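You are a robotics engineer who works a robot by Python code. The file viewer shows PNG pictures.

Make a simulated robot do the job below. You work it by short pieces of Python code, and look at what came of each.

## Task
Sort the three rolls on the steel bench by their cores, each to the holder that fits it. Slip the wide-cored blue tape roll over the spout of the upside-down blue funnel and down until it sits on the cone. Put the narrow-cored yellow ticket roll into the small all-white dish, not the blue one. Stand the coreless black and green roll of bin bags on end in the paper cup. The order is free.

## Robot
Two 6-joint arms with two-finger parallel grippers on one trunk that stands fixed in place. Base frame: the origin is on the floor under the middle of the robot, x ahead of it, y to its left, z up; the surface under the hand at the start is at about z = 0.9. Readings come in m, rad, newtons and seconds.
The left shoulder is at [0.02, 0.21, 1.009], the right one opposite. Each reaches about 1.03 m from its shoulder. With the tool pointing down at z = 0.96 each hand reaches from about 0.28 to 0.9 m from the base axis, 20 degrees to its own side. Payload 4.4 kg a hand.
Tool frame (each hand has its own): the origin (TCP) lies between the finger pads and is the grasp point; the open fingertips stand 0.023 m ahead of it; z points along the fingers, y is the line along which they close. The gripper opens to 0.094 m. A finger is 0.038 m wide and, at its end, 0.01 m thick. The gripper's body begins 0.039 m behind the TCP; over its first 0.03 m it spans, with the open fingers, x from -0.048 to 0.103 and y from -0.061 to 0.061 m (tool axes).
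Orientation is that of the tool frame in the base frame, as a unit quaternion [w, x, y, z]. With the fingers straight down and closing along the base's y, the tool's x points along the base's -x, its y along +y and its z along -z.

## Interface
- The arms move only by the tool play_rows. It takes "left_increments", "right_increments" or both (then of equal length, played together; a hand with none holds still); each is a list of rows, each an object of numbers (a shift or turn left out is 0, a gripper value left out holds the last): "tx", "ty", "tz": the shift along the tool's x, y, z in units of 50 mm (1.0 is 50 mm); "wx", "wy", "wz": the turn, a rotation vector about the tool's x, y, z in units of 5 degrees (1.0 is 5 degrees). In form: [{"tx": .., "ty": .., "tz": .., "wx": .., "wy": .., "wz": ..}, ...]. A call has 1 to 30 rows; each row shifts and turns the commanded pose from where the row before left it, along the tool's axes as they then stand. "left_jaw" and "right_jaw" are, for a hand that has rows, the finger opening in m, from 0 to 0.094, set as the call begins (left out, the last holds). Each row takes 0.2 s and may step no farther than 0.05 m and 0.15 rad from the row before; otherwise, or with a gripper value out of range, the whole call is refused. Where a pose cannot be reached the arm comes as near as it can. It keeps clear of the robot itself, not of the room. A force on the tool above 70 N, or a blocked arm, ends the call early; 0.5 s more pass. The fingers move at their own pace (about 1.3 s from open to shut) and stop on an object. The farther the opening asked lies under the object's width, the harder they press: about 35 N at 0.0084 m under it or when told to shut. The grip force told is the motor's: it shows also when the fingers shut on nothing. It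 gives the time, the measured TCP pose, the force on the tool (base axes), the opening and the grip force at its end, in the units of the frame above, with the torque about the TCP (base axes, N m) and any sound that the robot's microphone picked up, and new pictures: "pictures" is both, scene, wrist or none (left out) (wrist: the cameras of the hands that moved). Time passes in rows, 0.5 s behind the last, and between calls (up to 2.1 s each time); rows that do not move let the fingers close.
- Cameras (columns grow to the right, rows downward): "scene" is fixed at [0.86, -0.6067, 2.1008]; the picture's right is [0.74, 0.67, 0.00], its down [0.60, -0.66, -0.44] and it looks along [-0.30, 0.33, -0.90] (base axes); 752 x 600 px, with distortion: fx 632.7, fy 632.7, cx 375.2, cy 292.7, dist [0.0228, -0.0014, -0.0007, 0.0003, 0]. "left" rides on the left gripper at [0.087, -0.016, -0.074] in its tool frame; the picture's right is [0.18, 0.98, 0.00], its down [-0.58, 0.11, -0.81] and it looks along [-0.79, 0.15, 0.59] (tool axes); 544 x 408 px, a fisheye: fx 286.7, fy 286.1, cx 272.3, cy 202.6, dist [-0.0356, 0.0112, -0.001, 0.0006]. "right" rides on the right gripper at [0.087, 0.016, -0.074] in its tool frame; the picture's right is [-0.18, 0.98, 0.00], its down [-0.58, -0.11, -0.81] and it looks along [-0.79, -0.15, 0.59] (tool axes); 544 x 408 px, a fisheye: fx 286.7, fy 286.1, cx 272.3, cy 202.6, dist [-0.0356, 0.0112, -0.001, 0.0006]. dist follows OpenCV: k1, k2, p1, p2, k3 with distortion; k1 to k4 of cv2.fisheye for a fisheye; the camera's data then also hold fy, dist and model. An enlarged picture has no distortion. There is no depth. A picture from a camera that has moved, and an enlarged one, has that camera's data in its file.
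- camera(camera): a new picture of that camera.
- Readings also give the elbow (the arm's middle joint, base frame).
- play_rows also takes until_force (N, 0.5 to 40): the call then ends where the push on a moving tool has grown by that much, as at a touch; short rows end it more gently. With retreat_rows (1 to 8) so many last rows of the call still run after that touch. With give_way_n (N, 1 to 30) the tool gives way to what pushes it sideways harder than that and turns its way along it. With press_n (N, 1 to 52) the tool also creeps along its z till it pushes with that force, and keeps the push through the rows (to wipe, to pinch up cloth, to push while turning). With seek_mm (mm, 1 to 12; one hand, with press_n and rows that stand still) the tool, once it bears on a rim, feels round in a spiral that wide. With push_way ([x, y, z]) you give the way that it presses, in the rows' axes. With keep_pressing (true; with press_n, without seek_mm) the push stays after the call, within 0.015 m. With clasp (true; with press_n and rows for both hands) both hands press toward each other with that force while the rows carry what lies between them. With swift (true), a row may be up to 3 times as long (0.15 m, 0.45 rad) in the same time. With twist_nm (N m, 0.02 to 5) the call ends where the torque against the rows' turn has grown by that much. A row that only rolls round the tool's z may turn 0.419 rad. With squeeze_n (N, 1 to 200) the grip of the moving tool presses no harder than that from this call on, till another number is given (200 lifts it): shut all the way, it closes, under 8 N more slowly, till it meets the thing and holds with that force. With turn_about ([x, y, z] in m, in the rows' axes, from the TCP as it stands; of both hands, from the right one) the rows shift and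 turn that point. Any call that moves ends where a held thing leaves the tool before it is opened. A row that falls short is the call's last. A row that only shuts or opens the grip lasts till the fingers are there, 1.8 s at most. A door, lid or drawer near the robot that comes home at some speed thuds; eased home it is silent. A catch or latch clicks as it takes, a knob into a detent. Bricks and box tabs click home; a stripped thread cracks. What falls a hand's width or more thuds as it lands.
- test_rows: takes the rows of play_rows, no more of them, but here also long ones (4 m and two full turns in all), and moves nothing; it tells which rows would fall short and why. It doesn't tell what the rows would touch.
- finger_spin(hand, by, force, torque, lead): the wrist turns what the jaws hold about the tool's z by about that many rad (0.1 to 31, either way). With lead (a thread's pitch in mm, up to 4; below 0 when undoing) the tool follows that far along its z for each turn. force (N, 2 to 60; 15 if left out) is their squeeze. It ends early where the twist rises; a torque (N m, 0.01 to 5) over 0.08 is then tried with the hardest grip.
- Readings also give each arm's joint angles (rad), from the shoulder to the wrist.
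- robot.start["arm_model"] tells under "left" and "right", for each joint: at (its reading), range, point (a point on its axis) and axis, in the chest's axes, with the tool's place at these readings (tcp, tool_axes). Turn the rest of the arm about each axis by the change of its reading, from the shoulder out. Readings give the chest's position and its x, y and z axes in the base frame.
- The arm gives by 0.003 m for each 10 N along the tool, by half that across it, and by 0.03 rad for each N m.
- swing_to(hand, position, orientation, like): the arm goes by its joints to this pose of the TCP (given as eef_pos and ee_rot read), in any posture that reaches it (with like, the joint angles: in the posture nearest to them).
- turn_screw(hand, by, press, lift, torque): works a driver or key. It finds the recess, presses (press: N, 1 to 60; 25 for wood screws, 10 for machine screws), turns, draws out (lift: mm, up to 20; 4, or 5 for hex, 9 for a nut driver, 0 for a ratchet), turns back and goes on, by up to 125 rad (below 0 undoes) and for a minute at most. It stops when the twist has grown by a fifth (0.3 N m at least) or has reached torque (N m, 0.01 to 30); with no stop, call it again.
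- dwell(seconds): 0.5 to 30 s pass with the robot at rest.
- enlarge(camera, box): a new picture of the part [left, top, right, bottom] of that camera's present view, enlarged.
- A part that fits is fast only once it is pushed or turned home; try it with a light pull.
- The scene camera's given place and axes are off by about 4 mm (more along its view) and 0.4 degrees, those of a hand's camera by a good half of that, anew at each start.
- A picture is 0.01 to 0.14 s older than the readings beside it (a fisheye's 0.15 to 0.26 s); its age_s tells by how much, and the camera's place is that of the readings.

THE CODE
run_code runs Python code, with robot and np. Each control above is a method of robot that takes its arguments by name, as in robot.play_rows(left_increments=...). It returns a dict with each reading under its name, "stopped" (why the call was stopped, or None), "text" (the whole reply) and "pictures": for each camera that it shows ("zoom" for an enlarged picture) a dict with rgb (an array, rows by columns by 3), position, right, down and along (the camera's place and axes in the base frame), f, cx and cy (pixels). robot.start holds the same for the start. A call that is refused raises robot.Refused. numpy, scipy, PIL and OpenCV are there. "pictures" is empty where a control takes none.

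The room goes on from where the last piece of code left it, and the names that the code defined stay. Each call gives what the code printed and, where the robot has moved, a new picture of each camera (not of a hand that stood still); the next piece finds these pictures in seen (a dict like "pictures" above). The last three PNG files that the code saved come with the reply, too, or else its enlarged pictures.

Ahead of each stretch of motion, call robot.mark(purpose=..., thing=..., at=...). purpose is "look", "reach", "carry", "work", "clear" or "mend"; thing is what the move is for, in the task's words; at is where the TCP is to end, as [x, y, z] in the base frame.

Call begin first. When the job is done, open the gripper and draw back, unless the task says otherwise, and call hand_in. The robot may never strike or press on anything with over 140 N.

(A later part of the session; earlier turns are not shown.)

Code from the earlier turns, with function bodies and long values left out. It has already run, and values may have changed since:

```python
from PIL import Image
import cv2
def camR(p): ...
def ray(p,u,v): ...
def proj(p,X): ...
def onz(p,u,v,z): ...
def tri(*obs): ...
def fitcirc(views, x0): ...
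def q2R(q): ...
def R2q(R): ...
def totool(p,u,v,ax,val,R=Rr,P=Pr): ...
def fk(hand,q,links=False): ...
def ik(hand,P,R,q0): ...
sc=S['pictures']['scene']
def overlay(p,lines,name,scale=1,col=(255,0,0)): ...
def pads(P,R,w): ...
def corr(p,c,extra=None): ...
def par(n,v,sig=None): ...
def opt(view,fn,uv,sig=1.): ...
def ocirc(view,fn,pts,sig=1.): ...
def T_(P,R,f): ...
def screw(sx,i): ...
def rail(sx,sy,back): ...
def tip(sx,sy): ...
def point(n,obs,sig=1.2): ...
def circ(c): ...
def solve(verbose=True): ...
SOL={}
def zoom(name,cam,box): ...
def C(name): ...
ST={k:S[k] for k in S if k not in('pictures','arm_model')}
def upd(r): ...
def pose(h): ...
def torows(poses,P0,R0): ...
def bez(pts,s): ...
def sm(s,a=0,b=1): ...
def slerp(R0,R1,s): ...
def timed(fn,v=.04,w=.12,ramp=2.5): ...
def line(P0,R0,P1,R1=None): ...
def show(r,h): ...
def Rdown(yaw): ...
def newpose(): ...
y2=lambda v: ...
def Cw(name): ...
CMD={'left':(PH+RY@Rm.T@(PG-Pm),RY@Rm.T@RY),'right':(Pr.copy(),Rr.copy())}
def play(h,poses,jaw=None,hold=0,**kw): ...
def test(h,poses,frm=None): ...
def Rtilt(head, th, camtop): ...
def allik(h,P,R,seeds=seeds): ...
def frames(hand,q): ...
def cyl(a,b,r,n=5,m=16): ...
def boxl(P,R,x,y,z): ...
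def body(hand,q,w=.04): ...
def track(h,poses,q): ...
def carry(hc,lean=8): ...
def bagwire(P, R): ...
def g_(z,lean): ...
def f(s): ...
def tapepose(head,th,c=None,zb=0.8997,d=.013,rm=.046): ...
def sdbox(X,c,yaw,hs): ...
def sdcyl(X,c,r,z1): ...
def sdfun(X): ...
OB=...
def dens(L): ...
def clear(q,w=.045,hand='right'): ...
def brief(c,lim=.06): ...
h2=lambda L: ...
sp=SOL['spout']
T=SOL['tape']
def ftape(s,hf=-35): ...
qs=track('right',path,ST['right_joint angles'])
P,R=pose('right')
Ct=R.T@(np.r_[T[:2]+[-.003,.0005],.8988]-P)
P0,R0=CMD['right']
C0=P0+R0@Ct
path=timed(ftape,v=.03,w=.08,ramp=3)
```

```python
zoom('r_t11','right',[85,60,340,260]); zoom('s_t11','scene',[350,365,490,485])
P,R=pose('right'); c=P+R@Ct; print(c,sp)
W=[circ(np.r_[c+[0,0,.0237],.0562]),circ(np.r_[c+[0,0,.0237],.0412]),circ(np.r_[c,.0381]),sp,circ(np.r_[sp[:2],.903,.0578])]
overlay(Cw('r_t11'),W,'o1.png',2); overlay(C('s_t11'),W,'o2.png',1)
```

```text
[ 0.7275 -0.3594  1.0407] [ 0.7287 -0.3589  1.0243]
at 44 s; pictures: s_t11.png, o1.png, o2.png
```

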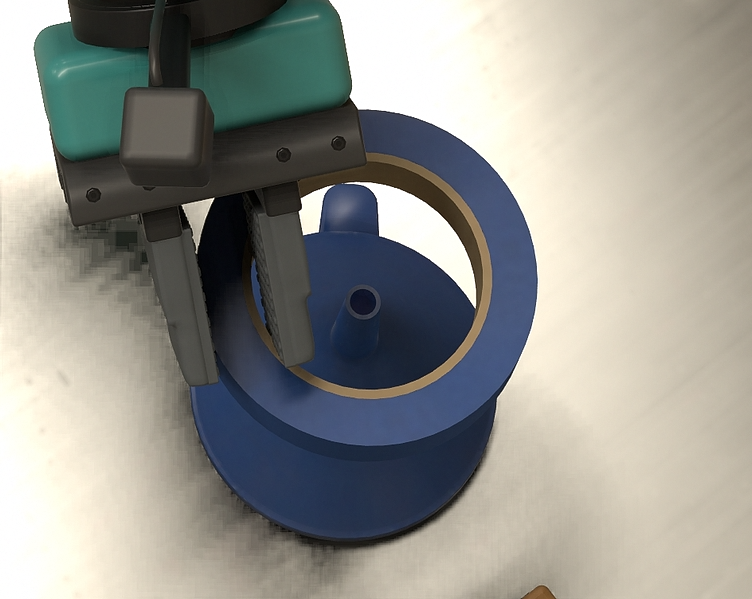

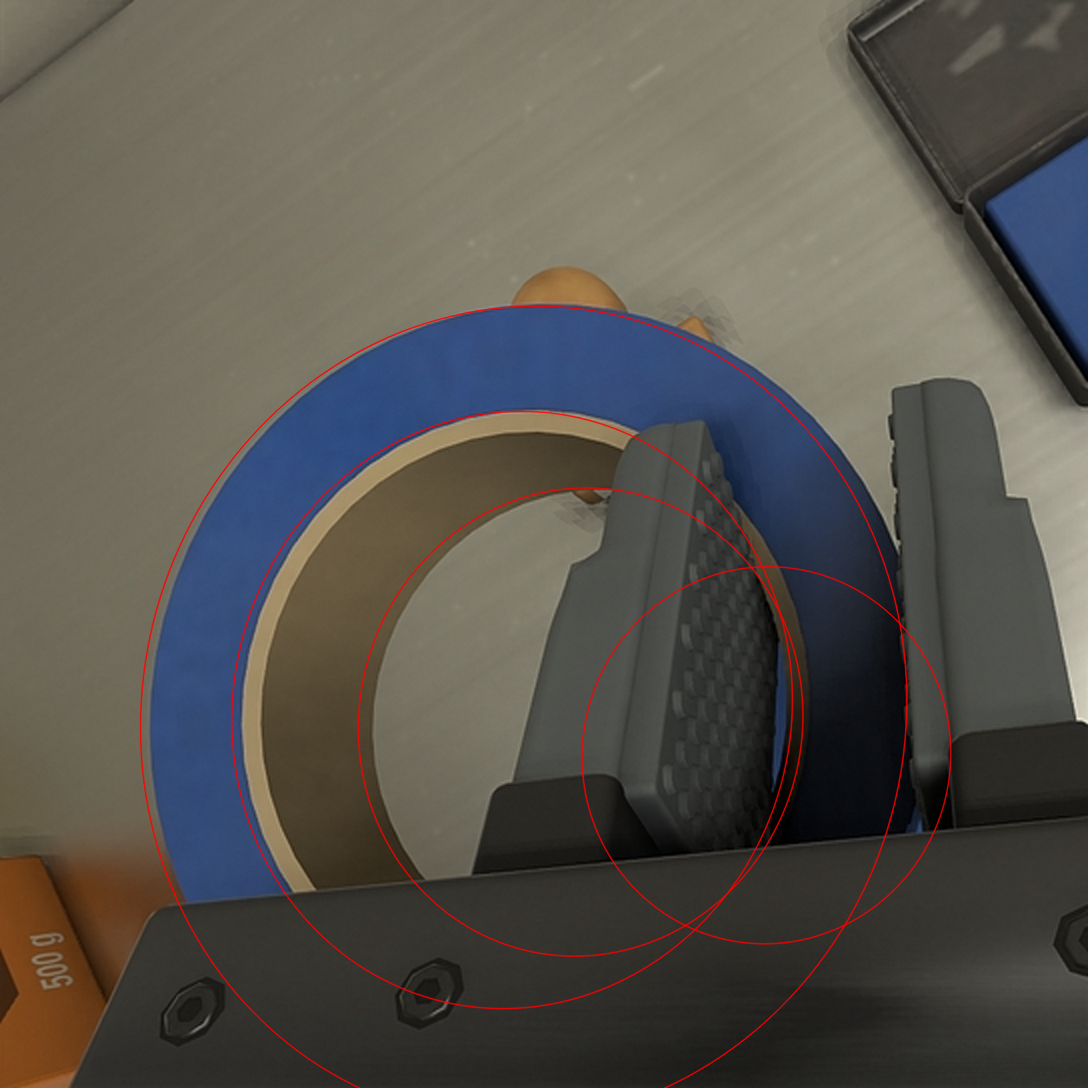

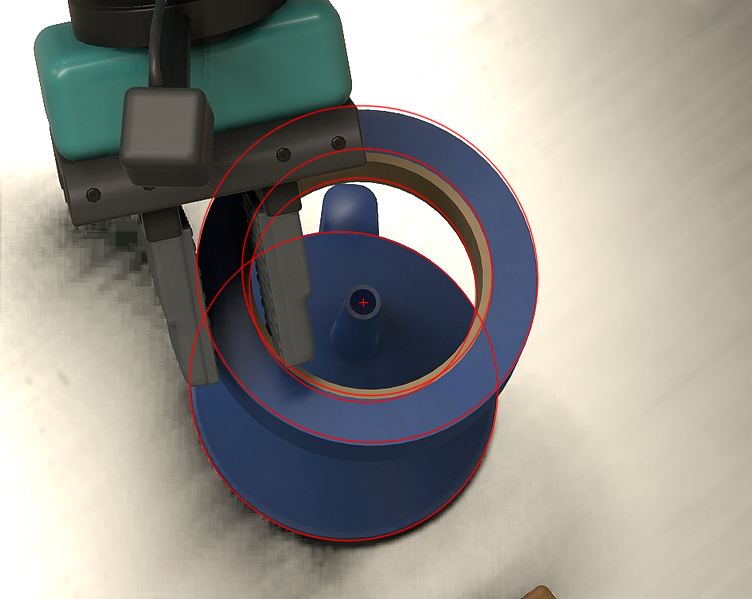

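```python
P0,R0=CMD['right']
r=play('right',timed(line(P0,R0,P0-[0,0,.09]),v=.022,ramp=2))
P,R=pose('right'); print(P+R@Ct)
if not r['stopped']:
    P0,R0=CMD['right']
    r=play('right',[(P0-[0,0,d],R0) for d in (.005,.009,.012,.015,.018,.021,.024)],until_force=2.5)
    P,R=pose('right'); print(P+R@Ct)
```

```text
{'stopped': None, 't': 46.0, 'right_eef_pos': [0.7018, -0.3967, 0.9879], 'right_ee_rot': [0.142, 0.838, -0.263, 0.456], 'right_ft_force': [-0.2, -0.4, -0.3], 'right_torque': [-0.04, 0.04, 0.01], 'right_grip_width': 0.0201, 'right_grip_force': 26.8, 'right_joint angles': [0.082, 0.597, 0.0, 1.674, 1.22, -0.661, 1.965], 'right_elbow': [0.3157, -0.359, 1.3399], "right joints allow a turn about the tool's z of": [1.047, -4.887]}
["right joints allow a turn about the tool's z of: [1.047, -4.887]"]
err [-0.0005  0.0004 -0.0008] [ 0.0008 -0.0021  0.0037]
[ 0.7281 -0.3584  0.9493]
{'stopped': "stopped in row 5 (right hand): the force on the tool changed by as much as was asked; the commanded pose now lies on the row's line, as far along as the tool got", 't': 47.6, 'right_eef_pos': [0.7017, -0.3958, 0.9771], 'right_ee_rot': [0.143, 0.838, -0.264, 0.456], 'right_ft_force': [0.7, -0.5, -1.1], 'right_torque': [-0.03, 0.05, 0.01], 'right_grip_width': 0.0201, 'right_grip_force': 26.6, 'right_joint angles': [0.087, 0.616, 0.0, 1.679, 1.189, -0.667, 2.004], 'right_elbow': [0.3235, -0.3586, 1.3356], "right joints allow a turn about the tool's z of": [0.873, -4.887]}
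["right joints allow a turn about the tool's z of: [0.873, -4.887]", "stopped in row 5 (right hand): the force on the tool changed by as much as was asked; the commanded pose now lies on the row's line, as far along as the tool got"]
err [0. 0. 0.] [0. 0. 0.]
[ 0.7281 -0.3576  0.9384]
at 48 s; pictures: scene, right
```

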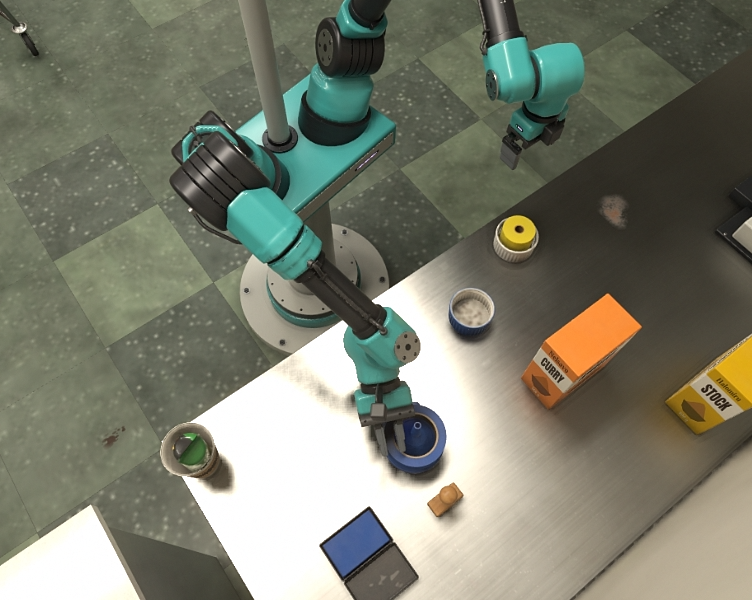

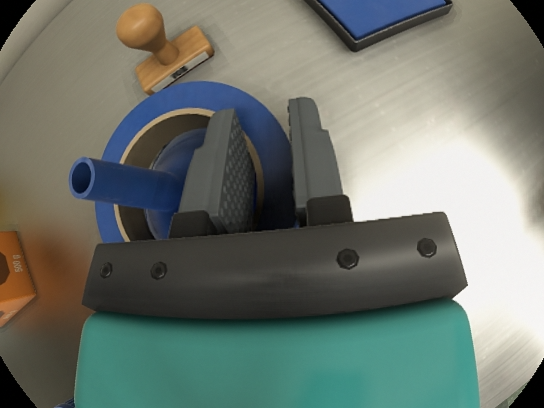

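```python
zoom('r_t12','right',[85,60,340,260]); zoom('s_t12','scene',[350,375,490,495])
P,R=pose('right'); c=P+R@Ct; print(c,sp)
W=[circ(np.r_[c+[0,0,.0237],.0562]),sp,circ(np.r_[sp[:2],.903,.0578])]
overlay(C('s_t12'),W,'o2.png',1)
zoom('l_t12','left',[0,125,60,205])
```

```text
[ 0.7281 -0.3576  0.9384] [ 0.7287 -0.3589  1.0243]
at 48 s; pictures: s_t12.png, o2.png, l_t12.png
```

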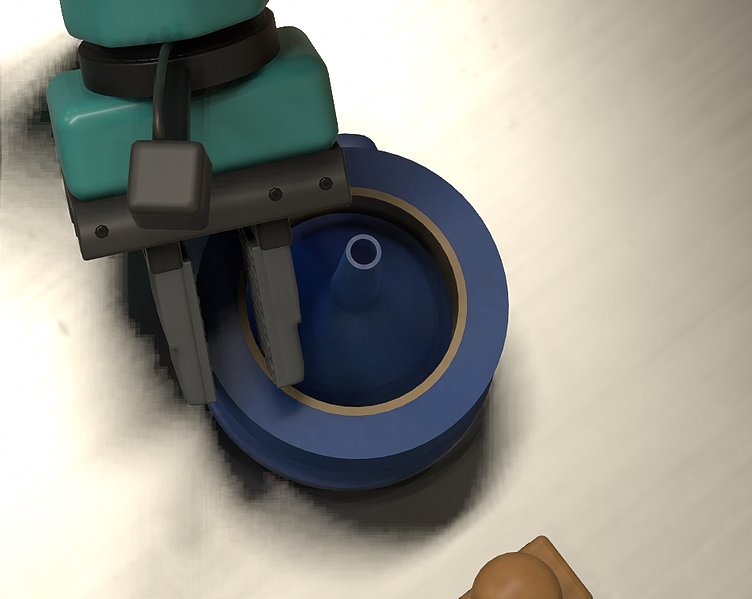

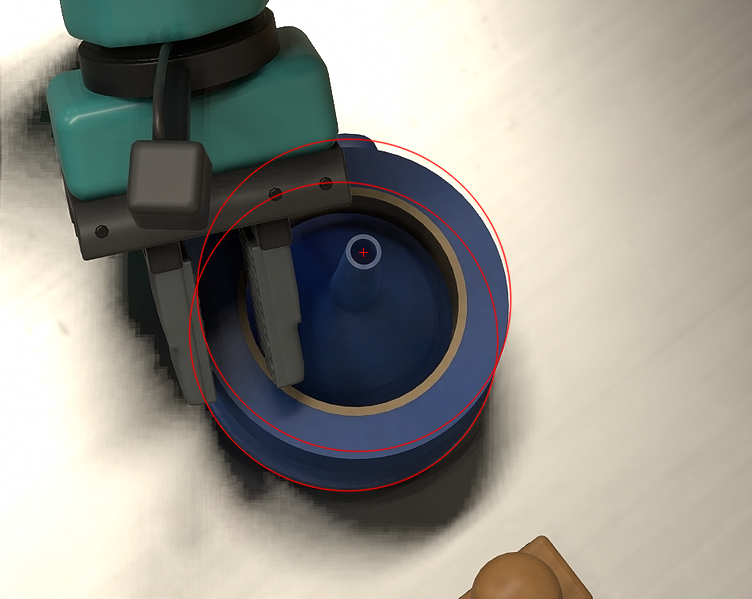

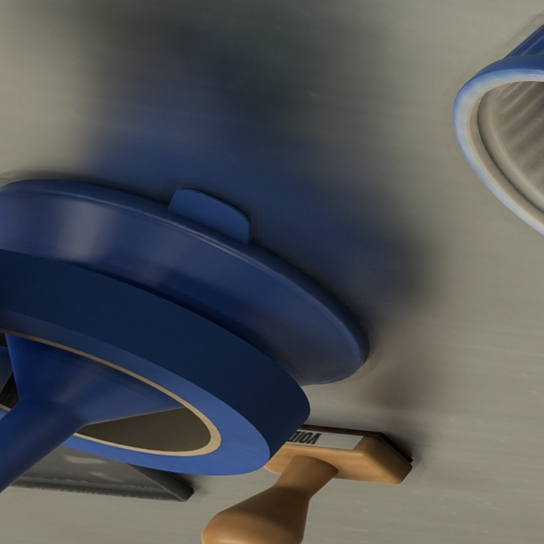

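```python
robot.mark(purpose='clear',thing='blue tape roll',at=[0.62,-0.35,1.12])
r=play('right',[],jaw=0.0265,hold=1)
```

```text
{'stopped': None, 't': 48.1, 'right_eef_pos': [0.7017, -0.3959, 0.9772], 'right_ee_rot': [0.143, 0.838, -0.263, 0.456], 'right_ft_force': [-0.7, 0.2, 1.1], 'right_mean force': [-0.04, -0.28, -0.05], 'right_torque': [0.01, -0.02, -0.01], 'right_grip_width': 0.0263, 'right_grip_force': 0.0, 'right_joint angles': [0.087, 0.616, 0.0, 1.679, 1.189, -0.667, 2.004], 'right_elbow': [0.3211, -0.359, 1.3347], "right joints allow a turn about the tool's z of": [0.873, -4.887]}
["right joints allow a turn about the tool's z of: [0.873, -4.887]"]
err [ 0.     -0.0001  0.0001] [-0.0009  0.0003  0.0017]
at 48 s; pictures: scene, right
```

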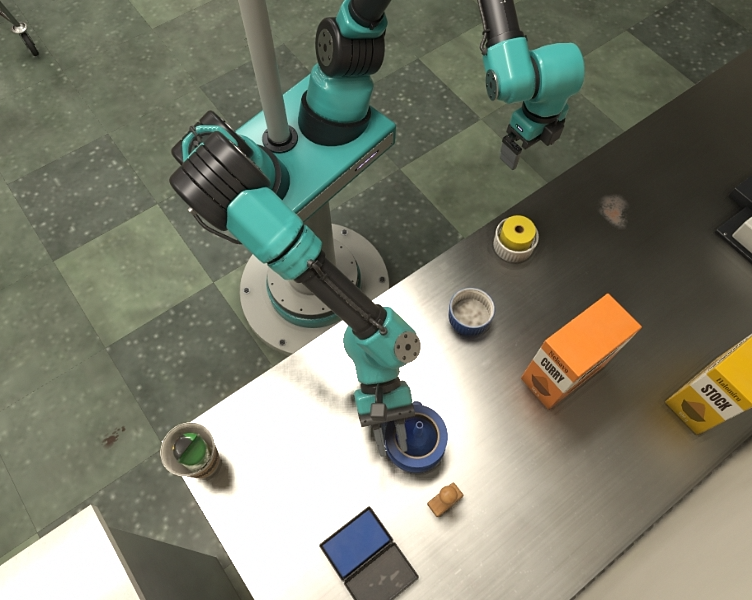

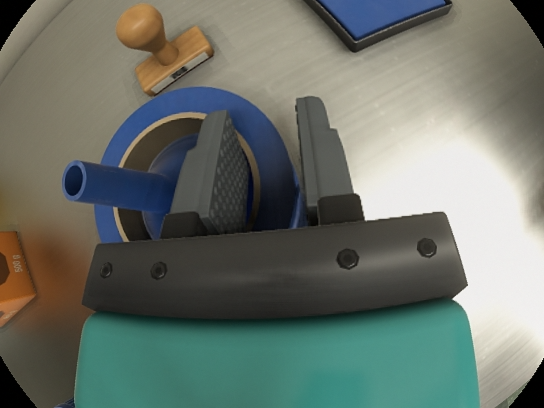

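```python
zoom('r_t13','right',[85,60,340,260]); zoom('s_t13','scene',[350,375,490,495]); zoom('l_t13','left',[0,125,60,205])
```

```text
at 48 s; pictures: r_t13.png, s_t13.png, l_t13.png
```

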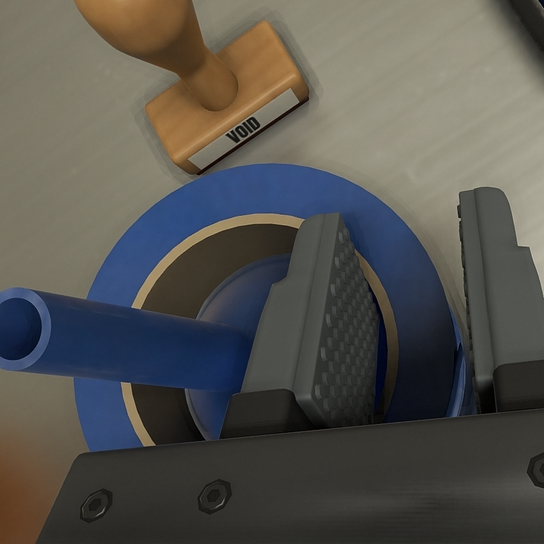

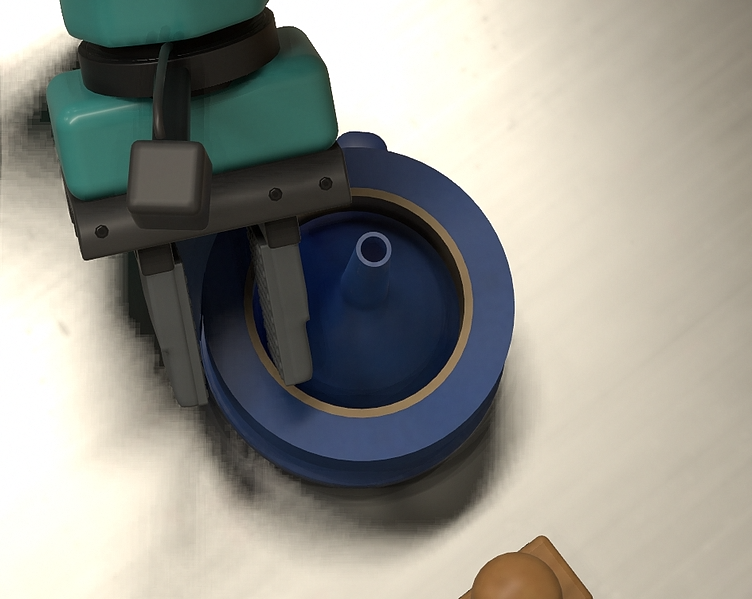

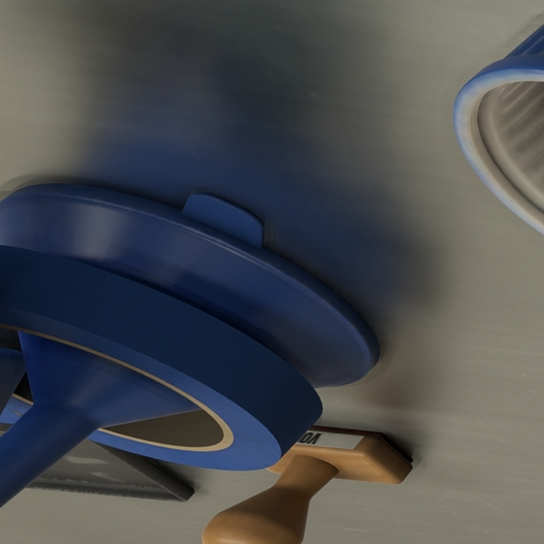

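```python
P0,R0=CMD['right']; u=np.array([np.cos(np.radians(-35)),np.sin(np.radians(-35)),0])
P1=P0-u*.055+[0,0,.09]; P2=P0-u*.10+[0,0,.143]
r=play('right',timed(lambda s:(bez([P0,P0+[0,0,.05],P1],s),R0),v=.025,ramp=2))
r=play('right',timed(line(P1,R0,P2),v=.025,ramp=2),jaw=0.09)
```

```text
{'stopped': None, 't': 49.8, 'right_eef_pos': [0.6596, -0.3653, 1.0674], 'right_ee_rot': [0.143, 0.838, -0.264, 0.456], 'right_ft_force': [-0.4, 0.1, 0.2], 'right_torque': [0.03, -0.01, -0.01], 'right_grip_width': 0.0263, 'right_grip_force': 0.0, 'right_joint angles': [0.002, 0.428, 0.0, 1.765, 1.384, -0.702, 1.819], 'right_elbow': [0.2528, -0.3506, 1.3924], "right joints allow a turn about the tool's z of": [1.047, -4.712]}
["right joints allow a turn about the tool's z of: [1.047, -4.712]"]
err [ 0.003  -0.001   0.0003] [0. 0. 0.]
{'stopped': None, 't': 51.2, 'right_eef_pos': [0.62, -0.3405, 1.1203], 'right_ee_rot': [0.142, 0.838, -0.263, 0.456], 'right_ft_force': [0.3, -0.5, 0.3], 'right_torque': [-0.04, 0.0, 0.01], 'right_grip_width': 0.09, 'right_grip_force': 0.1, 'right_joint angles': [-0.07, 0.309, 0.0, 1.824, 1.497, -0.752, 1.719], 'right_elbow': [0.1996, -0.3458, 1.4217], "right joints allow a turn about the tool's z of": [1.222, -4.712]}
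["right joints allow a turn about the tool's z of: [1.222, -4.712]"]
err [ 0.0002 -0.0021  0.0002] [ 0.0008 -0.0002  0.0026]
at 51 s; pictures: scene, right
```

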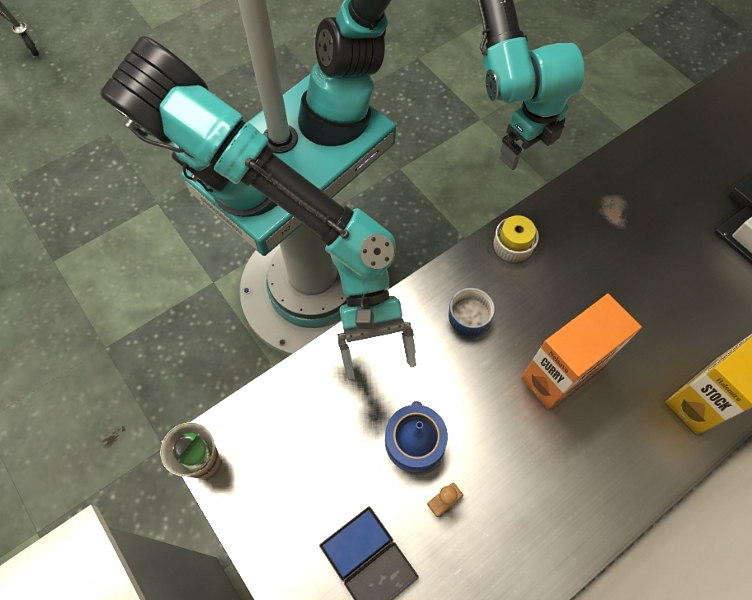

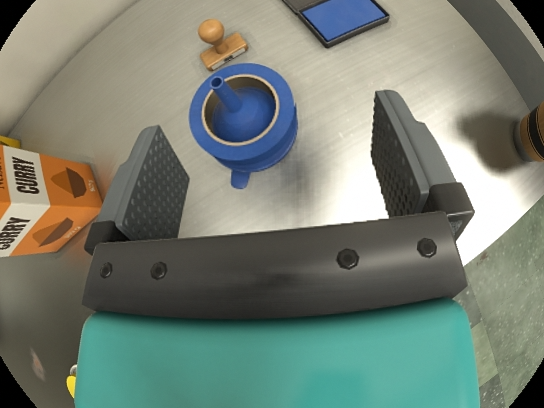

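```python
s1=robot.camera(camera='scene')['pictures']['scene']
Image.fromarray((s1['rgb']//2+sc['rgb']//2)).resize((1128,900),Image.BICUBIC).save('o1.png')
a=zoom('s_e1','scene',[350,375,490,495]); b=zoom('s_e2','scene',[130,390,250,490]); c_=zoom('s_e3','scene',[465,190,575,280]); d=zoom('l_e','left',[0,125,60,205]); e_=zoom('r_e','right',[120,60,330,240])
rs=lambda p:cv2.resize(p['rgb'],(500,400),interpolation=cv2.INTER_AREA)
Image.fromarray(np.vstack([np.hstack([rs(a),rs(b)]),np.hstack([rs(c_),rs(d)])])).save('o2.png')
Image.fromarray((s1['rgb']//2+sc['rgb']//2)).resize((1128,900),Image.BICUBIC).save('o1.png')
Image.fromarray(e_['rgb']).save('o3.png')
```

```text
at 51 s; pictures: o2.png, o1.png, o3.png
```

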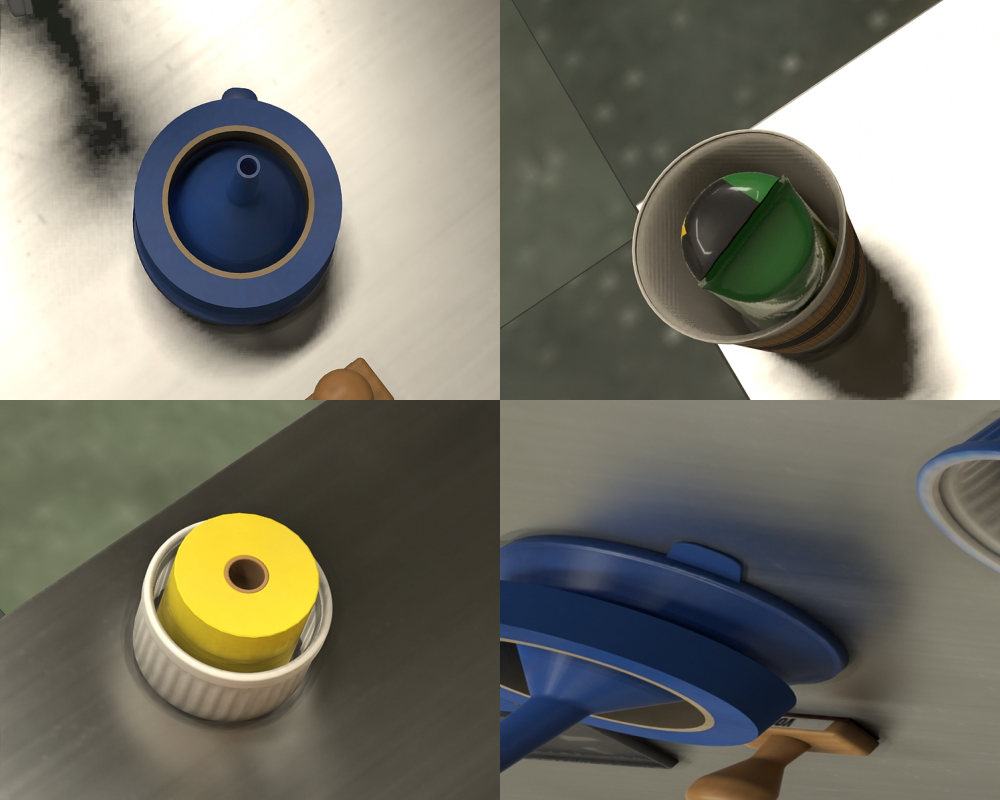

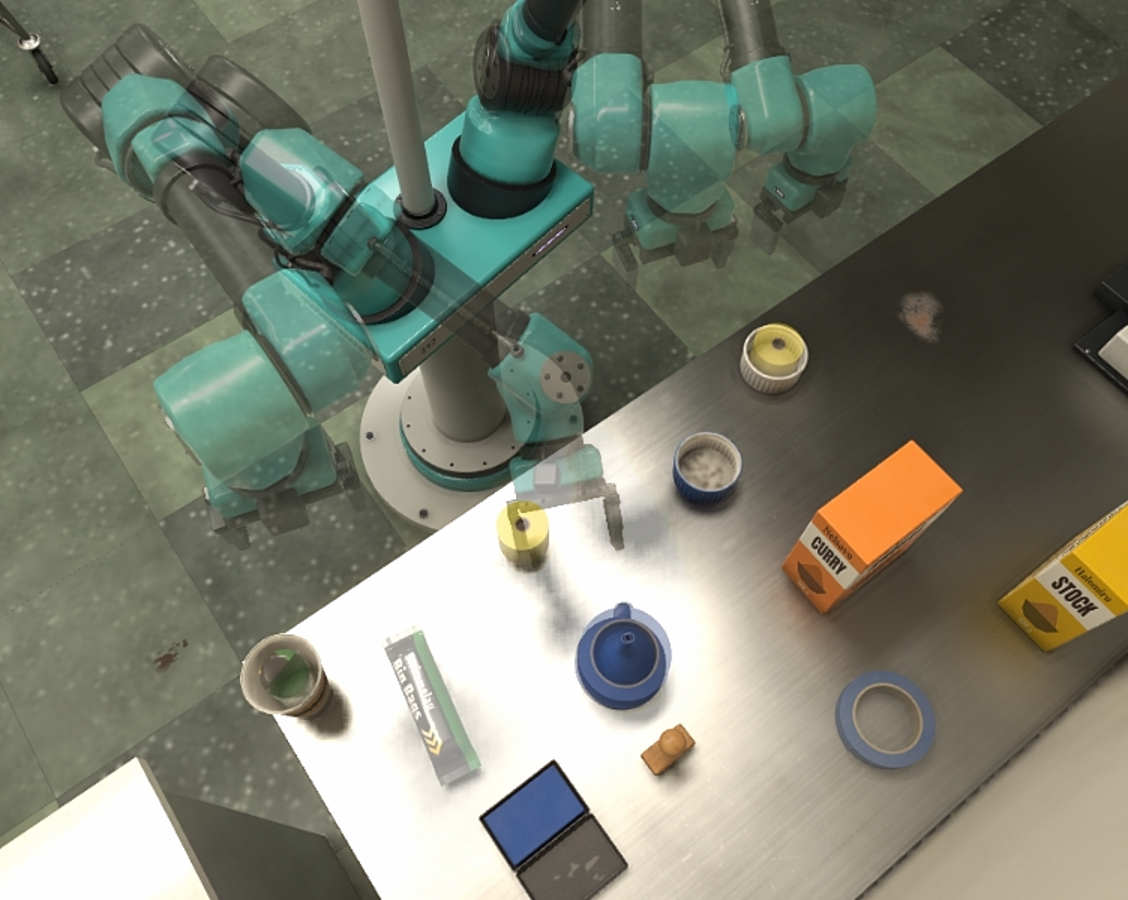

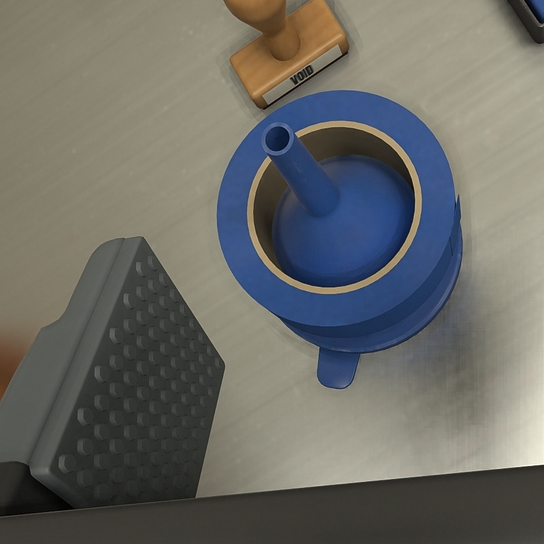

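Request:
hand_in()

```text
Handed in.
```

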